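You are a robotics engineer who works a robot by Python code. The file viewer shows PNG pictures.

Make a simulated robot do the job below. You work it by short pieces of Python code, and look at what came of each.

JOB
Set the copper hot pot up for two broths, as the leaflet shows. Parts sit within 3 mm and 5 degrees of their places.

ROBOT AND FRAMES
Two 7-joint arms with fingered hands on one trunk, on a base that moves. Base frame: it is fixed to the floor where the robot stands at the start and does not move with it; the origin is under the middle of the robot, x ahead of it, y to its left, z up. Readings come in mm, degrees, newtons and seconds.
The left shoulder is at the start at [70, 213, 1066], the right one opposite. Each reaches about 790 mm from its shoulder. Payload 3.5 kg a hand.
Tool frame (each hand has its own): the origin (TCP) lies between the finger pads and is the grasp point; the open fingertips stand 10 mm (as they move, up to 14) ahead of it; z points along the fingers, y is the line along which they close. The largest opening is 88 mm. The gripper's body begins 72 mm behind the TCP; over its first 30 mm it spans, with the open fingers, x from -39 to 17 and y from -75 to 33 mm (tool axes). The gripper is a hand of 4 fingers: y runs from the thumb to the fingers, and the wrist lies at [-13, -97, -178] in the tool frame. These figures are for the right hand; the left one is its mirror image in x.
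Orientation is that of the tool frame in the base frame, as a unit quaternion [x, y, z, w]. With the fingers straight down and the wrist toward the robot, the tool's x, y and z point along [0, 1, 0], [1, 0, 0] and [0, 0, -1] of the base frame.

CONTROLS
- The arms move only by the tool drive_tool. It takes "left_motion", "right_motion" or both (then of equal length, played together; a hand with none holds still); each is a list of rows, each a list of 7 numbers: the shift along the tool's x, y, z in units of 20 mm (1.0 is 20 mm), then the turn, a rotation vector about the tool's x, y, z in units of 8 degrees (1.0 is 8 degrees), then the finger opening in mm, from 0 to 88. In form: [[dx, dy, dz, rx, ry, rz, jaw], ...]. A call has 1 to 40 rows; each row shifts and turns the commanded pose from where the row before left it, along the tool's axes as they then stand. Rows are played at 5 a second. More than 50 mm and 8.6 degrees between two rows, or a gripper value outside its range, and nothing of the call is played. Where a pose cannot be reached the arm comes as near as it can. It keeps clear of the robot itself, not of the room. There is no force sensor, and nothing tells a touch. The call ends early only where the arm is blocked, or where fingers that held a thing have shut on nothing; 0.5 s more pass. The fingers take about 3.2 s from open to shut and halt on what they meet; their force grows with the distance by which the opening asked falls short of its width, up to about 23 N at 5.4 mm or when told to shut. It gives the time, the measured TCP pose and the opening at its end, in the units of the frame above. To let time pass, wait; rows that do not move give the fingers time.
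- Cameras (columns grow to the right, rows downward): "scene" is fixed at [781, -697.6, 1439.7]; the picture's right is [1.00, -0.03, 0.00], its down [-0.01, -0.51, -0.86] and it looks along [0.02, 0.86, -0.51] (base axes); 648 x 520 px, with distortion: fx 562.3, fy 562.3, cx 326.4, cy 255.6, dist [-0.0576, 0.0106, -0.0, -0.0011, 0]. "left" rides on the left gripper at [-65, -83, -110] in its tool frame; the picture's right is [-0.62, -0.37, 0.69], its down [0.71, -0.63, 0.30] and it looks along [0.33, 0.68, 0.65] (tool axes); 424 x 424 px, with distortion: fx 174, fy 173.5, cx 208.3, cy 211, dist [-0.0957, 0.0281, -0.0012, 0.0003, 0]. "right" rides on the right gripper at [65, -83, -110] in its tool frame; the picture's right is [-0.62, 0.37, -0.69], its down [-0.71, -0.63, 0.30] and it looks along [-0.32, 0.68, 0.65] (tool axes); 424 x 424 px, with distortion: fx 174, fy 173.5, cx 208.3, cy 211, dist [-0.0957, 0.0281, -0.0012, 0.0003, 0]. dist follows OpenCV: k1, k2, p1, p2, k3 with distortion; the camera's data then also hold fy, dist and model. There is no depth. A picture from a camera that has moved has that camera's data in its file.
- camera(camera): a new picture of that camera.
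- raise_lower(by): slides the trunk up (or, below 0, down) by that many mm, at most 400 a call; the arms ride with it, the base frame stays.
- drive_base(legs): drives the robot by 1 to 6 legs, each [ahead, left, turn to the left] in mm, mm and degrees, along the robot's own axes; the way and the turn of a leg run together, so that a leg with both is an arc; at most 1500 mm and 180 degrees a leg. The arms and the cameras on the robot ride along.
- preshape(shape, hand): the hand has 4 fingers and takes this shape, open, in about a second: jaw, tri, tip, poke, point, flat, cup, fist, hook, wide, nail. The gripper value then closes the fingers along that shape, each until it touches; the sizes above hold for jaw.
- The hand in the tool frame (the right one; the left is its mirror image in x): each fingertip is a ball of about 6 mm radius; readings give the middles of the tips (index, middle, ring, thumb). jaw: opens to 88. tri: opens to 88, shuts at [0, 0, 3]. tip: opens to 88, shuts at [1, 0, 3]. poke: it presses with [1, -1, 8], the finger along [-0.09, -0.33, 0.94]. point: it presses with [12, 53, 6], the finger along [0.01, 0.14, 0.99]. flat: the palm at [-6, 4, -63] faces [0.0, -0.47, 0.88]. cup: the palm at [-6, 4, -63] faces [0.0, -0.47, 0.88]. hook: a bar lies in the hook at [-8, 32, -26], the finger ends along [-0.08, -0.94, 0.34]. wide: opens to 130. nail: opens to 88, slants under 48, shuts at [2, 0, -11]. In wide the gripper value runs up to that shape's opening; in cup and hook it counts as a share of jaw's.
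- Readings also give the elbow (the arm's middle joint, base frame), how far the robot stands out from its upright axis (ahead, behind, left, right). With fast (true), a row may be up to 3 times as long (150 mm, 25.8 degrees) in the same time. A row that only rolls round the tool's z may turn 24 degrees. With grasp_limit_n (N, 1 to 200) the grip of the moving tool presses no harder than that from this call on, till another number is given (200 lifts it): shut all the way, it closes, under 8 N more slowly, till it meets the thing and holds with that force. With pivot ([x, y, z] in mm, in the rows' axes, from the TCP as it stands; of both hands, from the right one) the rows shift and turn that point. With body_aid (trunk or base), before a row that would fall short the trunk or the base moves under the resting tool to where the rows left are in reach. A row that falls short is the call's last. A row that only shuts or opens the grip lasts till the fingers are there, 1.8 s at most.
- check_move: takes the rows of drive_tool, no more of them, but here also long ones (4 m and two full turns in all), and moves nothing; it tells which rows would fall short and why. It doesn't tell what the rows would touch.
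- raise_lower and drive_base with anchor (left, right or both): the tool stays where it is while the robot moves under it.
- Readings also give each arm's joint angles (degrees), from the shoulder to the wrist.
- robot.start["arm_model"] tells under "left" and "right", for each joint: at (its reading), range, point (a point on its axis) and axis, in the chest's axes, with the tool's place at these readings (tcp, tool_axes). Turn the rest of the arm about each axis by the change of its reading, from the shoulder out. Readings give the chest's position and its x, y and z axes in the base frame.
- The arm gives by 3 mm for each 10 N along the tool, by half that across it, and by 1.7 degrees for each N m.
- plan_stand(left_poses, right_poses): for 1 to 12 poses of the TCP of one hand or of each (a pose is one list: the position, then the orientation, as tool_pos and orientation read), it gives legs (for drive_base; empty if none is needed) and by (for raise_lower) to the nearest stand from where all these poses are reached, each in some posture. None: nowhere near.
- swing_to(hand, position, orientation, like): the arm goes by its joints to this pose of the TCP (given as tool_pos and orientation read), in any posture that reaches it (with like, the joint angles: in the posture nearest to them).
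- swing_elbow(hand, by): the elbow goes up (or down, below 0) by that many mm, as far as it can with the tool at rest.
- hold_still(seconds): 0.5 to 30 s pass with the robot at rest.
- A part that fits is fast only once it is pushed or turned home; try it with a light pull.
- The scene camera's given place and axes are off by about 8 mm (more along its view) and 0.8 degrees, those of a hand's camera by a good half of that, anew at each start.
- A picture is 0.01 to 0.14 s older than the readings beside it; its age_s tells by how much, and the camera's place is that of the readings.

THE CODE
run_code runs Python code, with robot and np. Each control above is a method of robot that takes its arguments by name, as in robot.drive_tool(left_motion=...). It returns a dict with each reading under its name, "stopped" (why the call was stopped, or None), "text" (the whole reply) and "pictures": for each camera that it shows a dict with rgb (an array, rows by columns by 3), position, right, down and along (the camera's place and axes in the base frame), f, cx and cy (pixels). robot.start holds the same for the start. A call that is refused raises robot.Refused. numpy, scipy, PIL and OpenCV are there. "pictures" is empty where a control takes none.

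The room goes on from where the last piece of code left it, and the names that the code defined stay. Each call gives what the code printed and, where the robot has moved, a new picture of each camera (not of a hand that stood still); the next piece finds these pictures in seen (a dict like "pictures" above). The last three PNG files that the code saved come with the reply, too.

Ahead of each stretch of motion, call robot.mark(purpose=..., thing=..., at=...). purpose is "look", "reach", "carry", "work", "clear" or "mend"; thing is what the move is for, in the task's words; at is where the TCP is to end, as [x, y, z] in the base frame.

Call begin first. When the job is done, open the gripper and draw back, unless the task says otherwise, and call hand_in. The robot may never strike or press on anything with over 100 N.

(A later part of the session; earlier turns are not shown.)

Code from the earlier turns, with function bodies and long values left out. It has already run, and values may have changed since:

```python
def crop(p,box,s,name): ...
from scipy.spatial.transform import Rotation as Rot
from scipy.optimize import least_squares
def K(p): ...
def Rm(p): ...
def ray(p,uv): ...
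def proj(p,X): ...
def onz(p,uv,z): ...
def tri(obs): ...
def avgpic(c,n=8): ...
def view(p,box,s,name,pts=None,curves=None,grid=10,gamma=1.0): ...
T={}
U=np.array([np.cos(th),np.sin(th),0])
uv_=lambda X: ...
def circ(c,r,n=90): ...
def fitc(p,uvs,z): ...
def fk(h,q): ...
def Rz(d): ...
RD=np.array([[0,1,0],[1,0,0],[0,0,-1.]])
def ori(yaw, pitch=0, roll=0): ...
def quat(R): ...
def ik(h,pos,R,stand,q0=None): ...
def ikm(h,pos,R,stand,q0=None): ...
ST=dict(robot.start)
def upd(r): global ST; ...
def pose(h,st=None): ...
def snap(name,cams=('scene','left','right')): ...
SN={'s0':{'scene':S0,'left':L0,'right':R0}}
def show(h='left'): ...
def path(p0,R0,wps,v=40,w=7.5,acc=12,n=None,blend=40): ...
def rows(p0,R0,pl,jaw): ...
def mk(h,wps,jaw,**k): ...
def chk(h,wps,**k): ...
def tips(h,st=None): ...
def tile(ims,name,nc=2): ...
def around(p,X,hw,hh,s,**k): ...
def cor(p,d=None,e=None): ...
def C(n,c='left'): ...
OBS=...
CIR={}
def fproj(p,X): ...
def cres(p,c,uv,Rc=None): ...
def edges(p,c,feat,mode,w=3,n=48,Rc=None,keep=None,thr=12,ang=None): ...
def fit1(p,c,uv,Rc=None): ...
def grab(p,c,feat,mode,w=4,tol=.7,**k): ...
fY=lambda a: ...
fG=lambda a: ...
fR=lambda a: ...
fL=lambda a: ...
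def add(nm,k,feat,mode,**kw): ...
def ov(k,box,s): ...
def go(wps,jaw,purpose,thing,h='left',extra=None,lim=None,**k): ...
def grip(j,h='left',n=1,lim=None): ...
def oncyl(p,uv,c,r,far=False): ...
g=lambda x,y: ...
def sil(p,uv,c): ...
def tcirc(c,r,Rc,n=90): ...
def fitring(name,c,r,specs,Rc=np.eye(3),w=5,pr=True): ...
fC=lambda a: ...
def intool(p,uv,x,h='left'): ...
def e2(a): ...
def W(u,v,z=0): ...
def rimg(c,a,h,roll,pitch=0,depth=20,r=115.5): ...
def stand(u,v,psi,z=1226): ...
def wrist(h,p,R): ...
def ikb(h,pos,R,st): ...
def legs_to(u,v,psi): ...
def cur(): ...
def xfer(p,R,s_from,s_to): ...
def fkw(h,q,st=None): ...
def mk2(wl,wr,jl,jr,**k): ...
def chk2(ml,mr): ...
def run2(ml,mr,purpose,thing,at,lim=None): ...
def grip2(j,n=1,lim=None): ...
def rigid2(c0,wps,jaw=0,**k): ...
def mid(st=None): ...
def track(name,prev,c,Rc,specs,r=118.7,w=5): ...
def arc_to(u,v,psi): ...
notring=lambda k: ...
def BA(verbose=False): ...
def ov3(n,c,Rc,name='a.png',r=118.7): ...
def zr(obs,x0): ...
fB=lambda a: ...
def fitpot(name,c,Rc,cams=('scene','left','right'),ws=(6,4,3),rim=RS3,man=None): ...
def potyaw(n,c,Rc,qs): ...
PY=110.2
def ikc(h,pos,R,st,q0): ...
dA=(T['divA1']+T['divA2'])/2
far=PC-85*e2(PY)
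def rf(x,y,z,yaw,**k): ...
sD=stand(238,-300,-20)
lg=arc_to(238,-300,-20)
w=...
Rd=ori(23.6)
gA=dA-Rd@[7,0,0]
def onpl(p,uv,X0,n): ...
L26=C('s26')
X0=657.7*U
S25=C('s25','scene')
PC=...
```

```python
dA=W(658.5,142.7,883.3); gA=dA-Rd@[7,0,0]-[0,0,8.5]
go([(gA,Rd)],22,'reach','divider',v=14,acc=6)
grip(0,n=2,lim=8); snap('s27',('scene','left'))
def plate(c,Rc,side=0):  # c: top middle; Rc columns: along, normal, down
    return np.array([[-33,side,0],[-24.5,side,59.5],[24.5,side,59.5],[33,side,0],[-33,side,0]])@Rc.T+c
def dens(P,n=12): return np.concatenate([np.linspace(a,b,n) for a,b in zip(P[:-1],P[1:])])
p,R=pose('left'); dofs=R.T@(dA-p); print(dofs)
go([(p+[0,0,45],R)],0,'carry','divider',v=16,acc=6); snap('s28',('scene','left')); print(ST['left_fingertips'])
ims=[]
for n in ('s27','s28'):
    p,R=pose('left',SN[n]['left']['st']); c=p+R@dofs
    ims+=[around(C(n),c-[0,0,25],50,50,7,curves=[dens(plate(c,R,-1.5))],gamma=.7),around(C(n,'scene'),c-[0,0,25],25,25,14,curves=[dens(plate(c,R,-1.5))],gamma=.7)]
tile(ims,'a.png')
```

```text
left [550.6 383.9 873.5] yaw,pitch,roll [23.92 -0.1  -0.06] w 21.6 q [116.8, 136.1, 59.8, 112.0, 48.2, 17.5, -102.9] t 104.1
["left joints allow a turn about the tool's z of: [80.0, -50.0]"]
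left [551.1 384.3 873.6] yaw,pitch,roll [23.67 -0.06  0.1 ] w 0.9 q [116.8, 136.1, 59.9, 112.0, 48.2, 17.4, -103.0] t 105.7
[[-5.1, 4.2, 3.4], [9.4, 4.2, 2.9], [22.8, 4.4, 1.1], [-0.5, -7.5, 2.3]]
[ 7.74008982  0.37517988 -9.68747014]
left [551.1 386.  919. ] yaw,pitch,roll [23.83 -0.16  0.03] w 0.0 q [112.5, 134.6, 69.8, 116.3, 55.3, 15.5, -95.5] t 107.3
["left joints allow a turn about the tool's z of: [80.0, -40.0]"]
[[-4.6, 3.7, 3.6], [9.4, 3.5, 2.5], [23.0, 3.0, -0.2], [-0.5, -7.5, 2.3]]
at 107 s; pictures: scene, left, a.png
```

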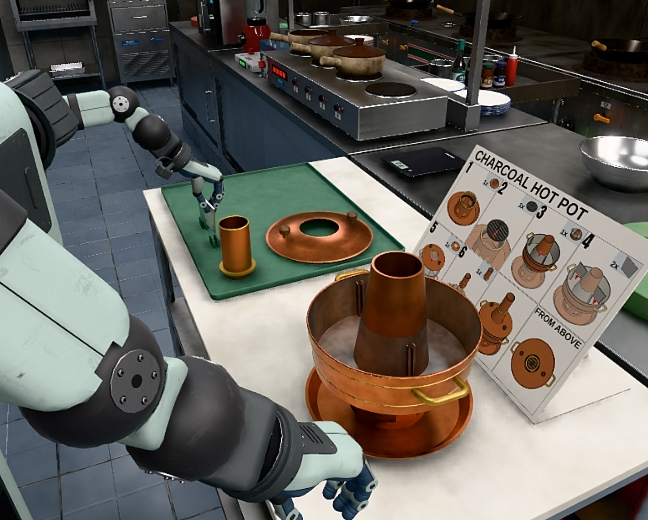

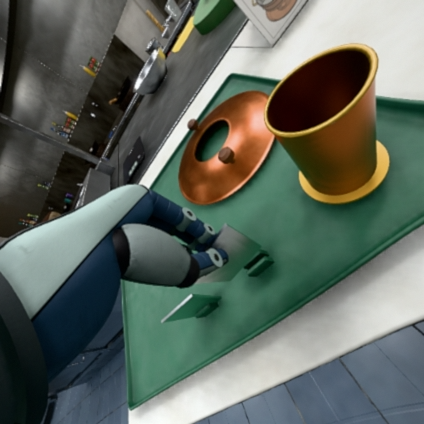

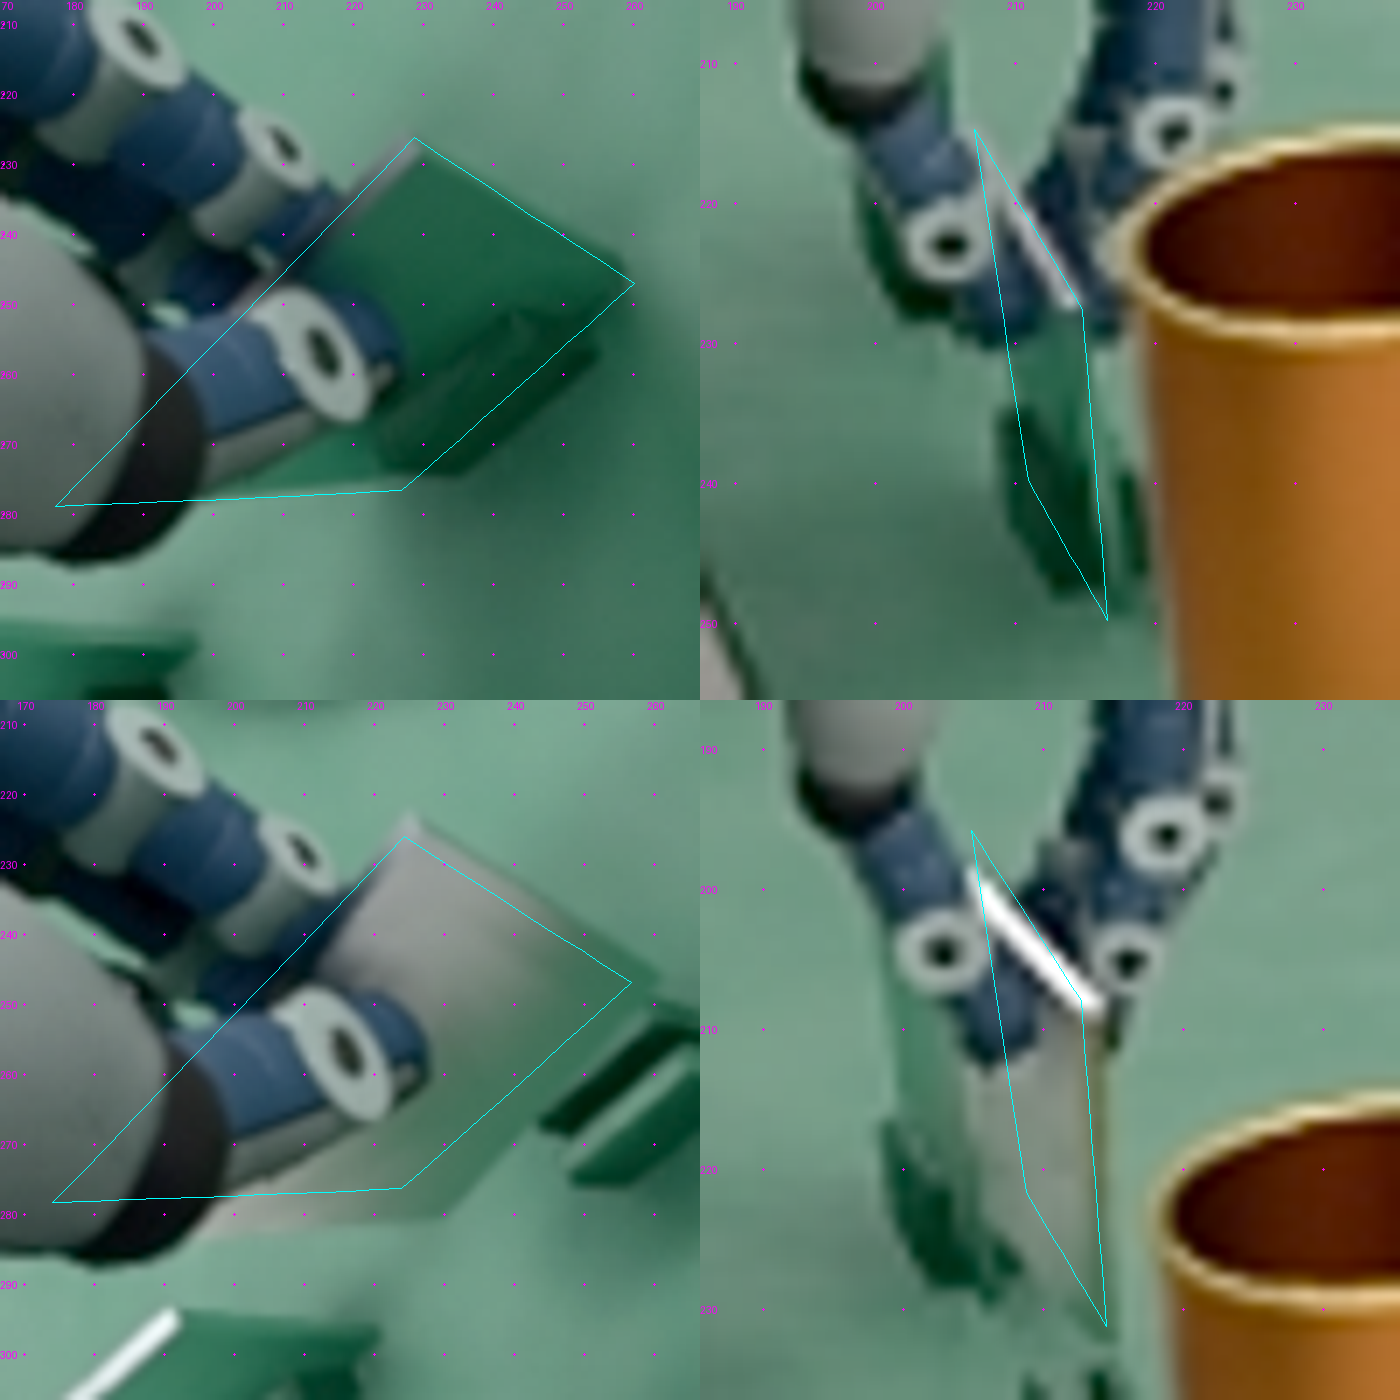

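```python
CORN={'TR':[-33,-1.5,0],'BR':[-24.5,-1.5,59.5],'BL':[24.5,-1.5,59.5],'TL':[33,-1.5,0],'TRm':[-33,0,0],'TLm':[33,0,0],'BRm':[-24.5,0,59.5],'BLm':[24.5,0,59.5],'TRb':[-33,1.5,0],'BRb':[-24.5,1.5,59.5],'TLb':[33,1.5,0]}
def fitplate(n,obs,c0,R0_):
    def f(x):
        Rc=R0_@Rot.from_rotvec(x[3:6],degrees=True).as_matrix(); c=c0+x[:3]; r=[x[:6]*.03]
        for cam,k,uv in obs:
            p=C(n,cam)
            if isinstance(k,str): r.append(fproj(p,c+Rc@CORN[k])[0]-uv)
            else:
                q=fproj(p,c+np.linspace(CORN[k[0]],CORN[k[1]],12)@Rc.T); i=min(10,np.linalg.norm(q-uv,axis=1).argmin()); t=q[i+1]-q[i]; d=uv-q[i]; r.append([(d[0]*t[1]-d[1]*t[0])/np.linalg.norm(t)])
        return np.concatenate(r)
    s=least_squares(f,np.zeros(6)); Rc=R0_@Rot.from_rotvec(s.x[3:6],degrees=True).as_matrix(); c=c0+s.x[:3]
    sd=np.sqrt(np.diag(np.linalg.inv(s.jac.T@s.jac)))*.4
    e=Rot.from_matrix(Rc@RD.T).as_euler('ZYX',degrees=True)
    print('plate',c.round(1),'ypr',(e*[1,-1,1]).round(1),'sd',sd.round(1),'res',s.fun[6:].round(1)); return c,Rc
p,R=pose('left')
c28,R28=fitplate('s28',[('left','TRm',(224.7,223)),('left','BR',(260.8,245.8)),('left','BL',(230,280)),('left',('BL','TL'),(197,283)),('left',('TRb','TLb'),(217.5,234)),('scene','TLm',(205.2,198.7)),('scene','TRm',(213.9,208.5))],p+R@dofs,R)
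dofs=R.T@(c28-p); dR=R.T@R28; print(dofs)
CIR['pot3']=np.r_[PC,118.6]
add('pot3',('s25','scene'),fL,'ridge',w=2.5,n=72,keep=lambda u,v:not(335<u<428 and v<290)); add('pot3',('s25','left'),fL,'ridge',w=3,n=72); add('pot3',('s24','right'),fL,'ridge',w=3,n=72,keep=lambda u,v:u<165 or (v>235 and u<205)); add('pot3',('s25','right'),fL,'ridge',w=3,n=72)
OBS['gNO']=[(('s25','scene'),(359.05,281.15)),(('s24','right'),(188,114.5))]
OBS['gFI']=[(('s25','scene'),(409.9,344.25)),(('s24','right'),(197.7,200.7))]
add('pipetop',('s26','left'),fY,'ridge',w=6); add('pipetop',('s28','left'),fY,'ridge',w=6); add('pipetop',('s24','left'),fY,'ridge',w=3)
add('dish',('s24','right'),fR,'down',w=4,keep=lambda u,v:(u<103 and v>150) or (v>240 and u<172)); add('dish',('s25','right'),fR,'down',w=4,keep=lambda u,v:(u<100) or (v>140 and u<190))
print(); BA(); print([(Rz(-PY)@(T[k]-CIR['pot3'][:3])).round(1) for k in('gNO','gFI')])
```

```text
plate [546.8 391.9 924.8] ypr [29.8 -1.6 -1.6] sd [0.3 0.5 0.6 0.4 0.3 0.5] res [ 0.7  0.9 -0.3  0.5  0.7 -0.3  0.7  1.4 -1.7 -0.4  0.4  0.6]
[ 7.11513785 -1.57029617 -5.76110268]
pot3 ('s25', 'scene') 25; pot3 ('s25', 'left') 17; pot3 ('s24', 'right') 5; pot3 ('s25', 'right') 20; pipetop ('s26', 'left') 48; pipetop ('s28', 'left') 48; pipetop ('s24', 'left') 48; dish ('s24', 'right') 19; dish ('s25', 'right') 24; 
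scene [ 1.49 -7.6  -1.45  0.15  0.69  0.21]
left [ 0.61 -3.75  9.44  0.07 -0.47 -0.09]
right [-4.92  3.9  -8.2  -0.08 -0.07  0.14]
base [883.2 -80.7 902.9  59.6] [('s0s', 0.26), ('s0l', 0.12), ('s1l', 0.18), ('s0r', 0.14), ('s1r', 0.19), ('s2r', 0.23), ('s7l', 0.25)]
potrim [659.2 670.1 906.5 118.7] [('s0s', 0.16), ('s2l', 0.25), ('s3l', 0.18), ('s4l', 0.15), ('s9l', 0.1)]
grate [459.  626.3 825.8  54.2] [('s0s', 0.4), ('s2l', 0.24), ('s3l', 0.18), ('s0l', 0.24), ('s4l', 0.34)]
lidhole [780.3 421.2 849.2  43.9] [('s0s', 0.37), ('s0l', 0.76), ('s1l', 0.18), ('s2l', 0.35), ('s0r', 0.16)]
lid [781.  421.8 829.7 121.5] [('s0s', 0.2), ('s0l', 0.19), ('s1l', 0.24), ('s2l', 0.22), ('s0r', 0.29), ('s15r', 0.29)]
pipetop [614.2 278.9 938.1  28.9] [('s0s', 0.18), ('s0l', 0.14), ('s26l', 0.18), ('s28l', 0.16), ('s24l', 0.06)]
dish [882.9 -80.3 838.2 125.2] [('s0s', 0.26), ('s0l', 0.31), ('s1l', 0.27), ('s1r', 0.13), ('s2r', 0.3), ('s6l', 0.33), ('s7l', 0.28), ('s0r', 0.2), ('s21l', 0.22), ('s21r', 0.38), ('s24r', 0.22), ('s25r', 0.34)]
pot2 [648.6 679.  906.8 118.4] [('s11l', 0.13), ('s11s', 0.25), ('s15l', 0.28), ('s15r', 0.18), ('s16l', 0.26), ('s16r', 0.21)]
pot3 [882.9 -81.5 978.3 118.3] [('s25s', 0.36), ('s25l', 0.23), ('s24r', 0.09), ('s25r', 0.28)]
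[array([118.7,  -1.1, -15.3]), array([-50.7,   1.7,  -9.1])]
at 107 s; pictures: none, as the robot has not moved
```

```python
del OBS['gNO'],OBS['gFI']
PC=np.array([882.8,-80.9,977.8]); PY=110.6
def hand_for(c,Rc): R=Rc@dR.T; return np.array(c)-R@dofs,R
Rs=ori(PY-90); cF=PC-80*e2(PY); cF[2]=1033
ph,Rh=hand_for(cF,Rs); print(ph)
go([(W(690,125,1010),ori(22)),(W(800,10,1080),ori(20)),(W(790,-330,1150),Rh),(np.r_[ph[:2],1150],Rh),(ph,Rh)],0,'carry','divider',v=38,acc=10,blend=40)
snap('s29'); print(ST['left_fingertips'])
def guides(sg,PC=None,PY_=None):
    PC=globals()['PC'] if PC is None else PC; M=Rz(PY if PY_ is None else PY_); out=[]
    for s_ in (-1,1):
        for r0,r1,rb in ((45,52,60),(115,108,100)):
            out.append(np.array([[sg*r0,s_*4.6,-11],[sg*r1,s_*4.6,-11],[sg*(r1+(rb-r1)*.1),s_*3,-16],[sg*rb,s_*3,-69]])@M.T+PC)
    return out
def ovp(n,c,Rc,sg,name='a.png',draw=True):
    cv=[dens(plate(c,Rc,-1.5))]+guides(sg) if draw else None; m=PC+sg*80*e2(PY); m[2]=c[2]-50
    tile([around(C(n),m,58,58,6,curves=cv,gamma=.7),around(C(n,'scene'),m+[0,0,10],44,44,8,curves=cv,gamma=.7)]+([around(C(n,'right'),m+[0,0,10],44,44,8,curves=cv,gamma=.7)] if sg<0 else []),name)
p,R=pose('left'); ovp('s29',p+R@dofs,R@dR,-1); ovp('s29',p+R@dofs,R@dR,-1,'b.png',False)
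```

```text
[ 914.34625563 -162.05906524 1027.05342386]
left [ 914.1 -163.7 1028.1] yaw,pitch,roll [14.35  1.62  1.84] w 0.0 q [116.7, -9.0, 56.5, 76.1, 64.8, 4.0, 5.4] t 114.3
["left joints allow a turn about the tool's z of: [130.0, -20.0]"]
[[-4.6, 3.7, 3.6], [9.3, 3.0, 3.5], [22.6, 2.1, -0.3], [-0.5, -7.5, 2.3]]
at 114 s; pictures: scene, left, a.png, b.png
```

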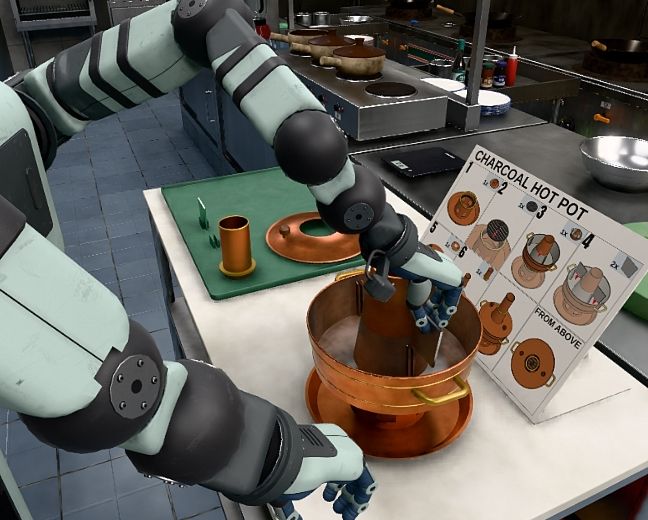

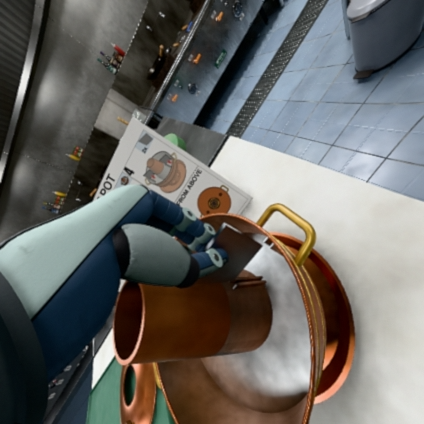

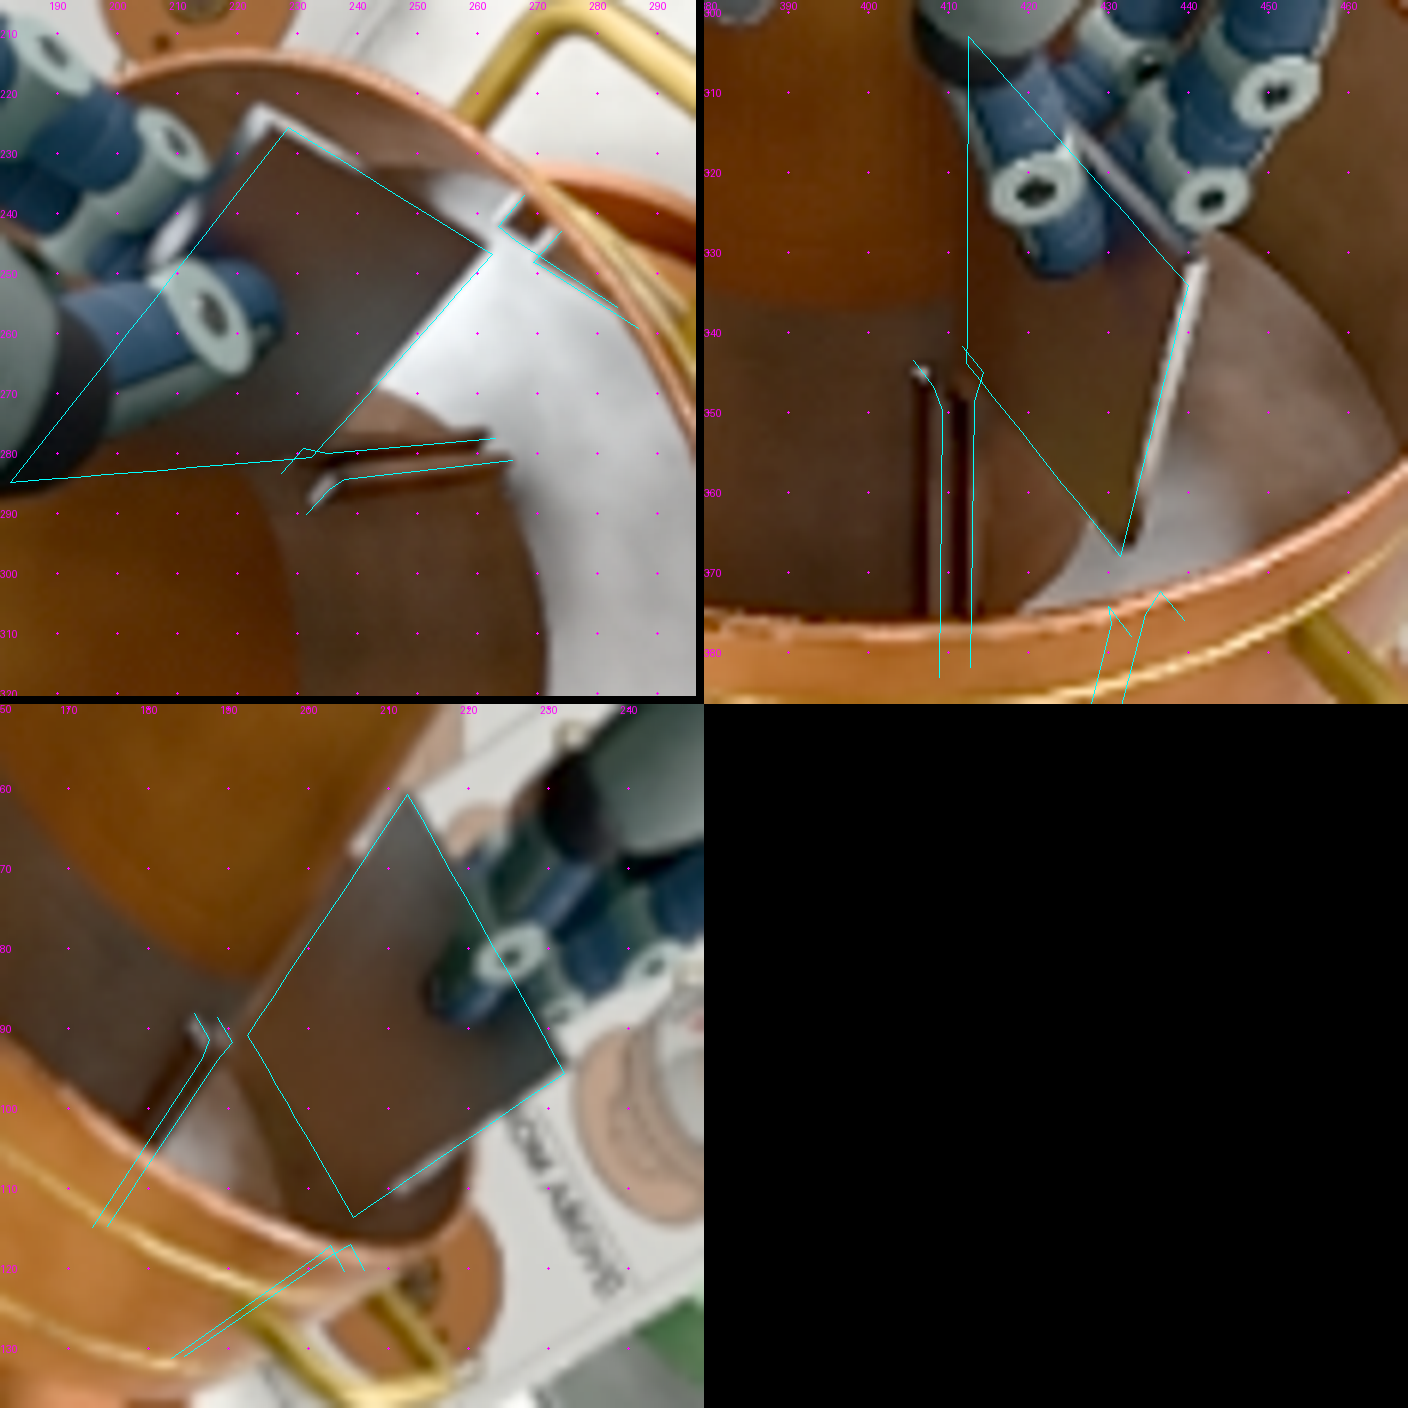

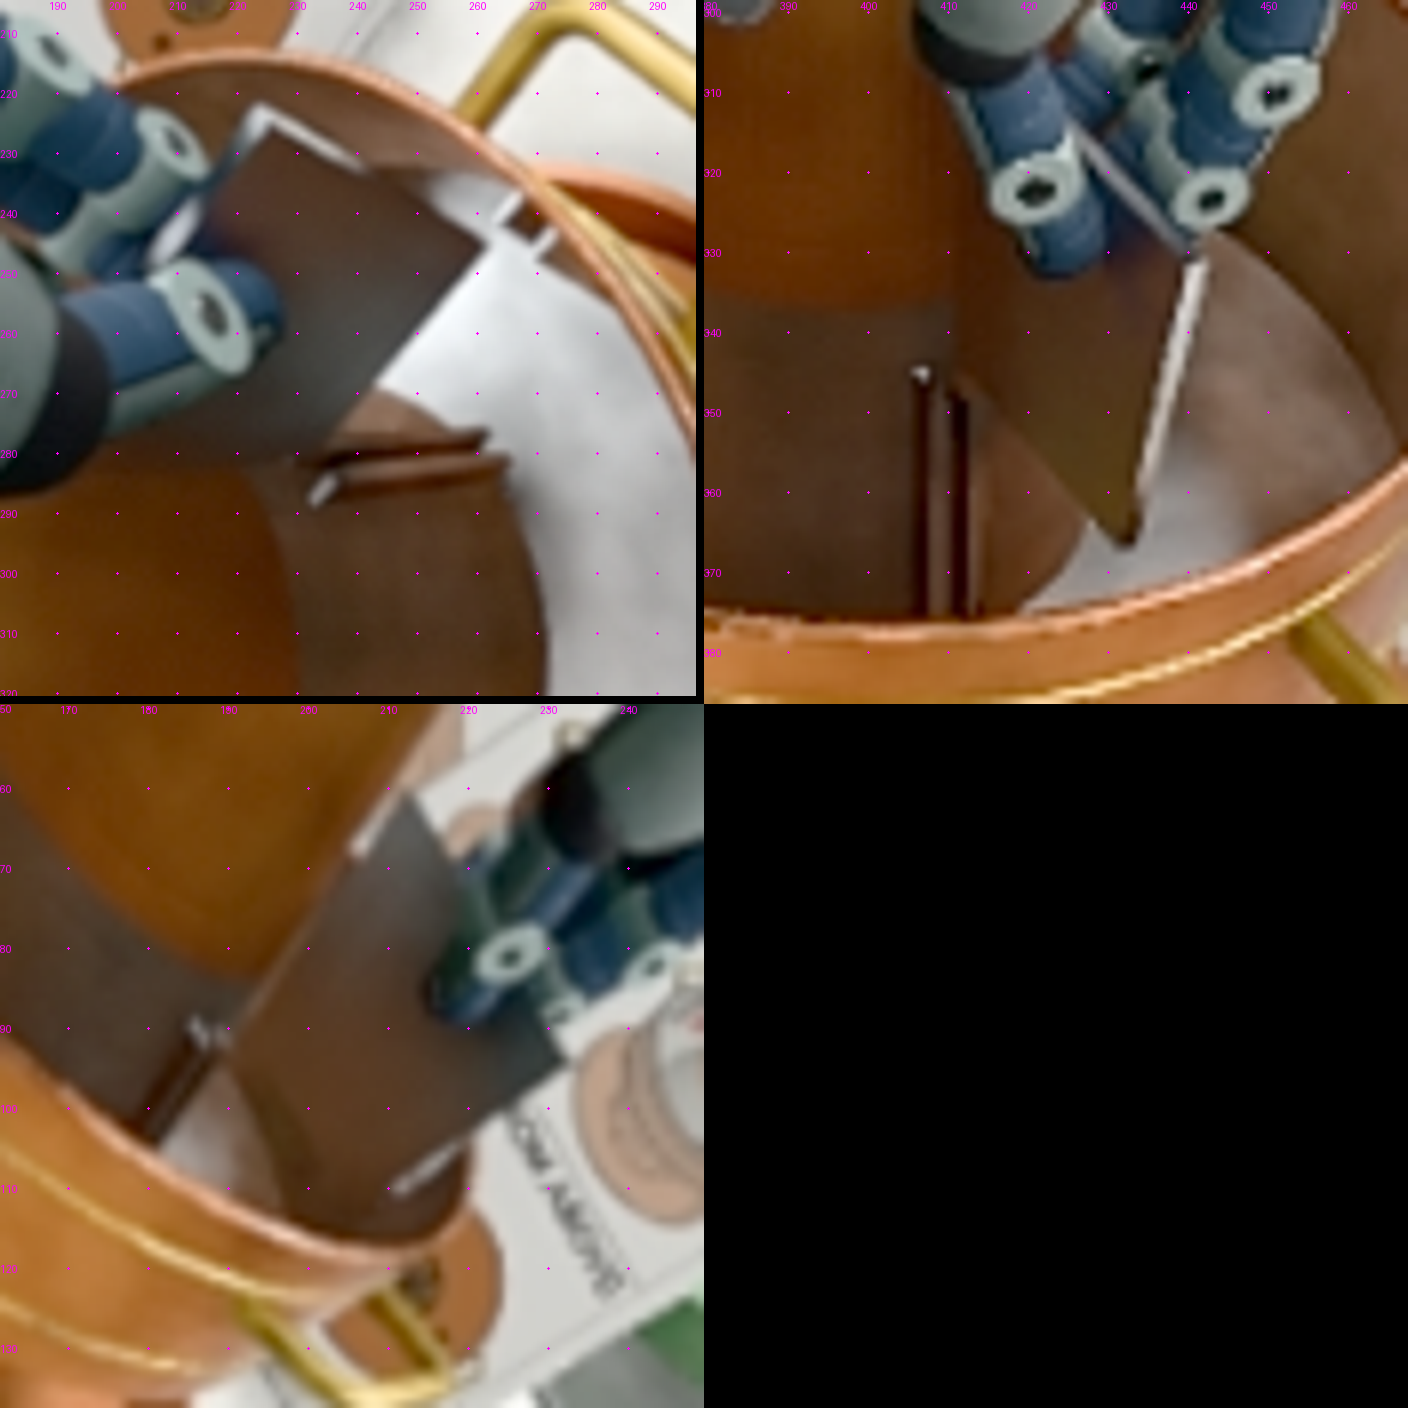

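```python
ob29=[('left','TR',(225.5,225)),('left','TRb',(223.3,221.5)),('left','BR',(261.5,245)),('left',('BR','BL'),(242.7,269)),('left',('BL','TL'),(220,281.5)),('left',('TRm','TLm'),(209.5,243)),
('scene','TRm',(441.3,331)),('scene','BRm',(432.2,366.8)),('scene',('BR','BL'),(420,353.7)),('scene',('TRm','TLm'),(427.5,317)),('scene',('TRm','BRm'),(436.7,350)),
('right','TL',(212.3,60.3)),('right','TR',(232.7,94)),('right',('TR','BR'),(212,109.3))]
def setH(H,wt=33,wb=24.5):
    global PH; PH=(H,wt,wb)
    for k in CORN: CORN[k]=[(wt if k[0]=='T' else wb)*(1 if k[1]=='L' else -1),CORN[k][1],0 if k[0]=='T' else H]
def plate(c,Rc,side=0): return np.array([[-PH[1],side,0],[-PH[2],side,PH[0]],[PH[2],side,PH[0]],[PH[1],side,0],[-PH[1],side,0]])@Rc.T+c
p,R=pose('left')
for H in ((59.5,33,24.5),(61.5,33,24.5),(61.5,33.5,25.5),(63,33.5,25.5)):
    setH(*H); c29,R29=fitplate('s29',ob29,p+R@dofs,R@dR); print(((plate(c29,R29)-PC)@Rz(PY))[:4].round(1).tolist())
for cam,q in [('left',(264.8,239)),('left',(271.3,245)),('left',(234,286.3)),('scene',(406.5,344.8)),('scene',(413.3,343.7)),('right',(186.3,90))]:
    print(cam,[(Rz(-PY)@(onz(C('s29',cam),q,PC[2]-dz)-PC)).round(1) for dz in (11,13)])
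print([(Rz(-PY)@(onz(C('s29'),q,PC[2]-69)-PC)).round(1) for q in [(261.7,276.7),(265.3,280.7)]])
view(C('s29'),(180,210,300,300),11,'a.png',gamma=.5)
```

```text
plate [ 910.7 -156.9 1036.1] ypr [20.8 -0.6 -1.8] sd [0.4 0.4 0.4 0.4 0.3 0.5] res [-0.4 -0.2 -0.2  0.9  0.7  0.8  0.1 -0.2 -0.5  0.3  0.5  0.9 -0.   0.5  0.2 -0.4  0.5 -0.3  0.8  0.2 -0.2]
[[-114.0, 0.5, 59.3], [-107.3, 1.1, -0.4], [-58.3, 1.3, -1.9], [-48.0, 0.7, 57.3]]
plate [ 910.5 -157.  1036.6] ypr [21.1  0.5 -1.1] sd [0.4 0.4 0.4 0.3 0.3 0.5] res [-0.3 -0.2 -0.2  0.9  0.6  0.9  0.1 -0.3 -0.4  0.2  0.5  1.2  0.6  0.4  0.3 -0.6  0.7 -0.8  0.8  0.1 -0.2]
[[-114.0, 0.6, 59.4], [-106.6, 0.1, -2.2], [-57.7, 0.5, -3.2], [-48.0, 1.2, 58.2]]
plate [ 910.8 -156.2 1036.4] ypr [20.3  0.2 -1. ] sd [0.4 0.4 0.4 0.3 0.3 0.4] res [-0.3 -0.  -0.1  1.   1.   0.8  0.3 -0.6 -0.2  0.2  0.5  1.2  0.9  0.5  0.6 -0.7  0.6 -1.1  0.6  0.2 -0.3]
[[-113.8, 0.5, 59.1], [-106.9, 0.2, -2.5], [-55.9, -0.1, -3.4], [-46.9, 0.0, 58.0]]
plate [ 910.6 -156.3 1036.7] ypr [20.5  1.  -0.5] sd [0.4 0.4 0.4 0.3 0.3 0.4] res [-0.3  0.  -0.1  1.1  0.9  0.9  0.3 -0.6 -0.2  0.2  0.5  1.4  1.3  0.4  0.6 -0.8  0.7 -1.5  0.6  0.2 -0.2]
[[-113.9, 0.5, 59.2], [-106.4, -0.6, -3.9], [-55.4, -0.6, -4.3], [-46.9, 0.4, 58.6]]
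left [array([-111.3,   -5.8,  -11. ]), array([-110.9,   -7. ,  -13. ])]
left [array([-111.7,    3.8,  -11. ]), array([-111.3,    2.8,  -13. ])]
left [array([-50.3,   3.6, -11. ]), array([-49.1,   2.6, -13. ])]
scene [array([-47.7,   4.8, -11. ]), array([-45.6,   3.5, -13. ])]
scene [array([-49. ,  -4.6, -11. ]), array([-47. ,  -5.9, -13. ])]
right [array([-49.1,   6.6, -11. ]), array([-47. ,   2.8, -13. ])]
[array([-59.3,  -5.2, -69. ]), array([-59.7,   1.9, -69. ])]
at 114 s; pictures: a.png
```

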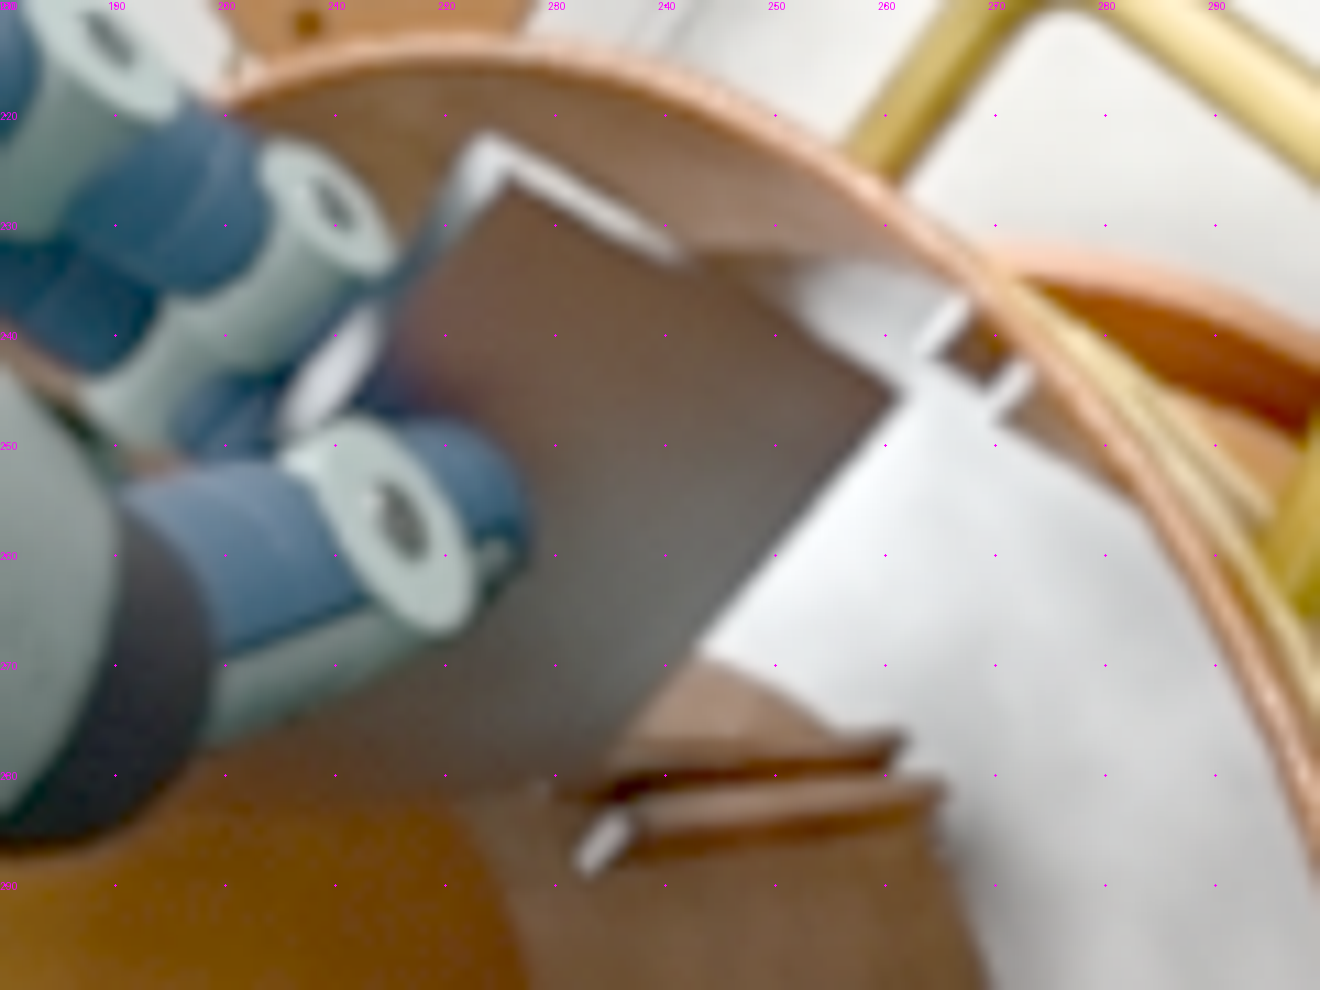

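```python
setH(60.5,33,25); c29,R29=fitplate('s29',ob29,p+R@dofs,R@dR); p,R=pose('left'); dofs=R.T@(c29-p); dR=R.T@R29
Mp=Rz(PY)
go([(p+Mp@[-2,-1.3,-5],R),(p+Mp@[-1.5,-1.3,-18],R),(p+Mp@[0,-1.3,-38],R)],0,'carry','divider',v=8,acc=4,blend=3)
snap('s30'); print(ST['left_fingertips'])
p,R=pose('left'); ovp('s30',p+R@dofs,R@dR,-1)
tile([view(C('s30'),(185,205,285,300),7.5,None,gamma=.5),view(C('s30','scene'),(395,325,460,390),11,None,gamma=.5)],'b.png')
```

```text
plate [ 910.8 -156.8 1036.3] ypr [20.7 -0.1 -1.2] sd [0.4 0.4 0.4 0.4 0.3 0.5] res [-0.4 -0.1 -0.2  1.   0.8  0.7  0.2 -0.5 -0.4  0.3  0.5  1.1  0.4  0.5  0.4 -0.6  0.7 -0.6  0.7  0.2 -0.3]
left [ 915.7 -163.1  991.1] yaw,pitch,roll [14.35  1.62  1.84] w 0.1 q [112.4, -10.0, 53.7, 75.3, 62.2, 7.2, 6.5] t 116.2
["left joints allow a turn about the tool's z of: [130.0, -20.0]"]
[[-4.6, 3.7, 3.6], [9.7, 2.7, 2.8], [22.6, 2.1, -0.3], [-0.5, -7.5, 2.3]]
at 116 s; pictures: scene, left, a.png, b.png
```

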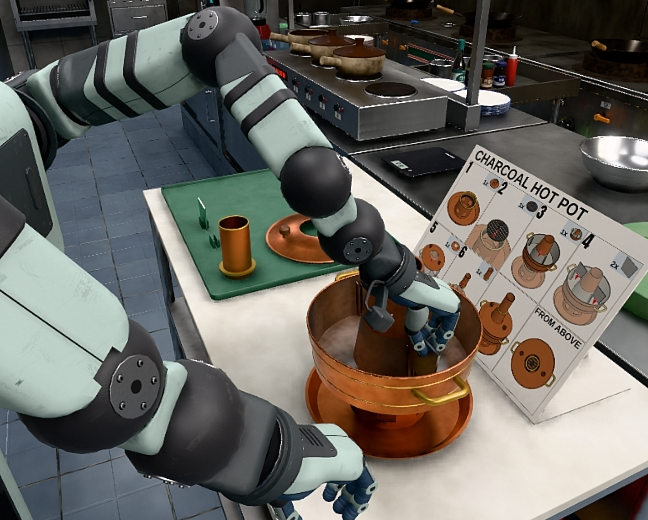

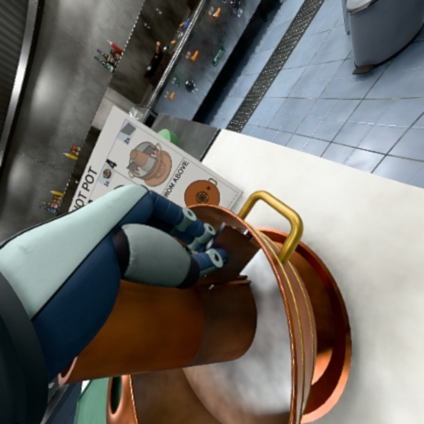

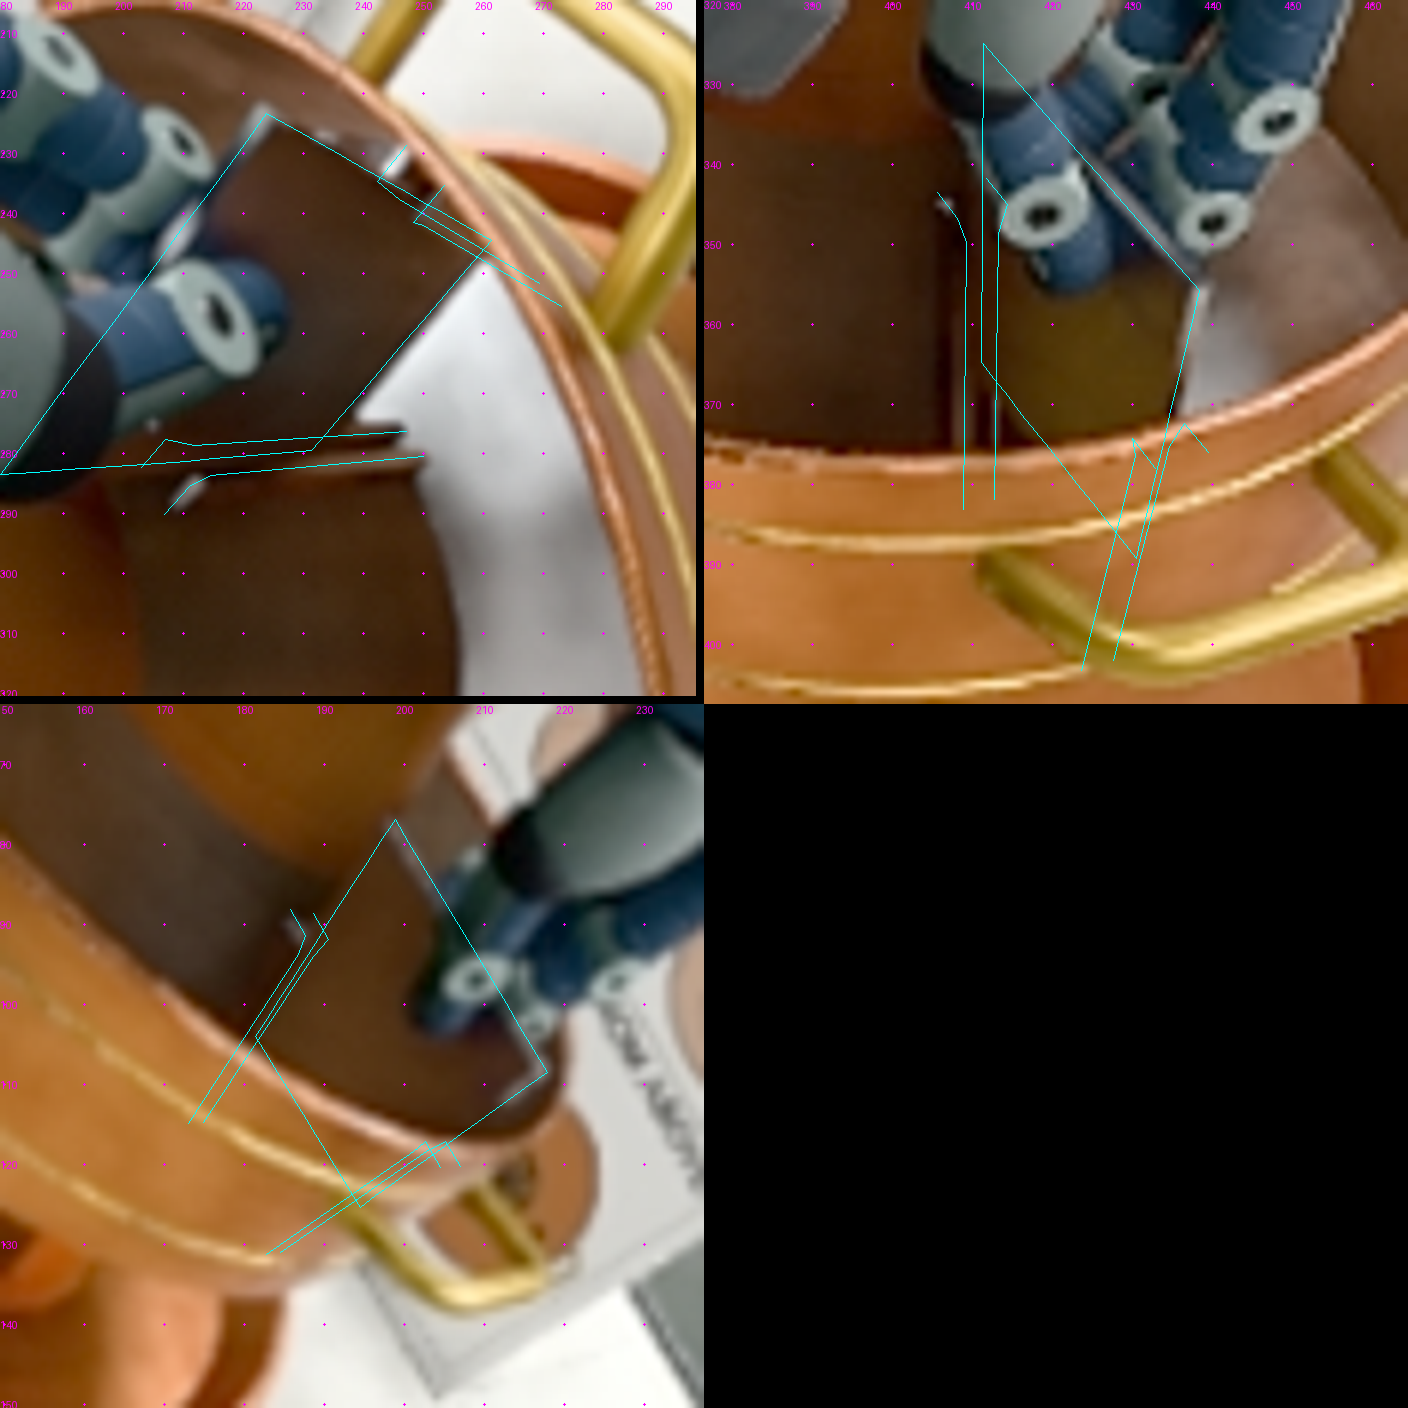

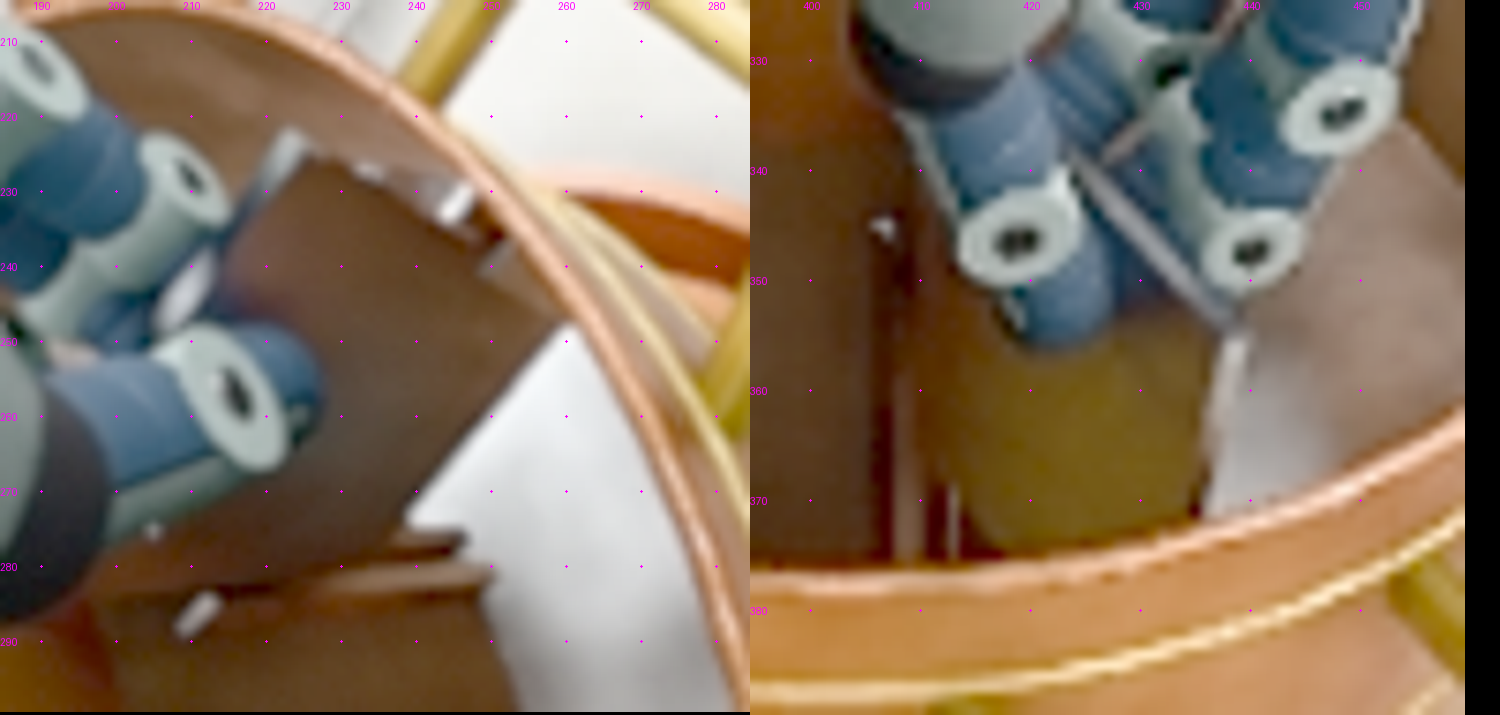

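```python
p,R=pose('left'); print((p+R@dofs))
go([(p+Mp@[1.2,0,-8],R),(p+Mp@[1.5,0,-30.5],R)],0,'carry','divider',v=6,acc=3,blend=3)
snap('s31'); print(ST['left_fingertips'])
p,R=pose('left'); print((p+R@dofs)); ovp('s31',p+R@dofs,R@dR,-1)
tile([view(C('s31'),(185,205,285,300),7.5,None,gamma=.5),view(C('s31','scene'),(395,325,460,390),11,None,gamma=.5)],'b.png')
```

```text
[ 912.3696332  -156.18124743  999.32240853]
left [ 915.1 -161.   963.9] yaw,pitch,roll [14.45  1.76  1.66] w 0.2 q [109.1, -10.7, 51.7, 74.5, 60.4, 9.7, 7.3] t 118.2
["left joints allow a turn about the tool's z of: [130.0, -20.0]"]
[[-4.6, 3.7, 3.6], [9.7, 2.7, 2.8], [22.6, 2.1, -0.3], [-1.2, -6.5, 2.1]]
[ 911.7329768  -154.06619087  972.09475002]
at 118 s; pictures: scene, left, a.png, b.png
```

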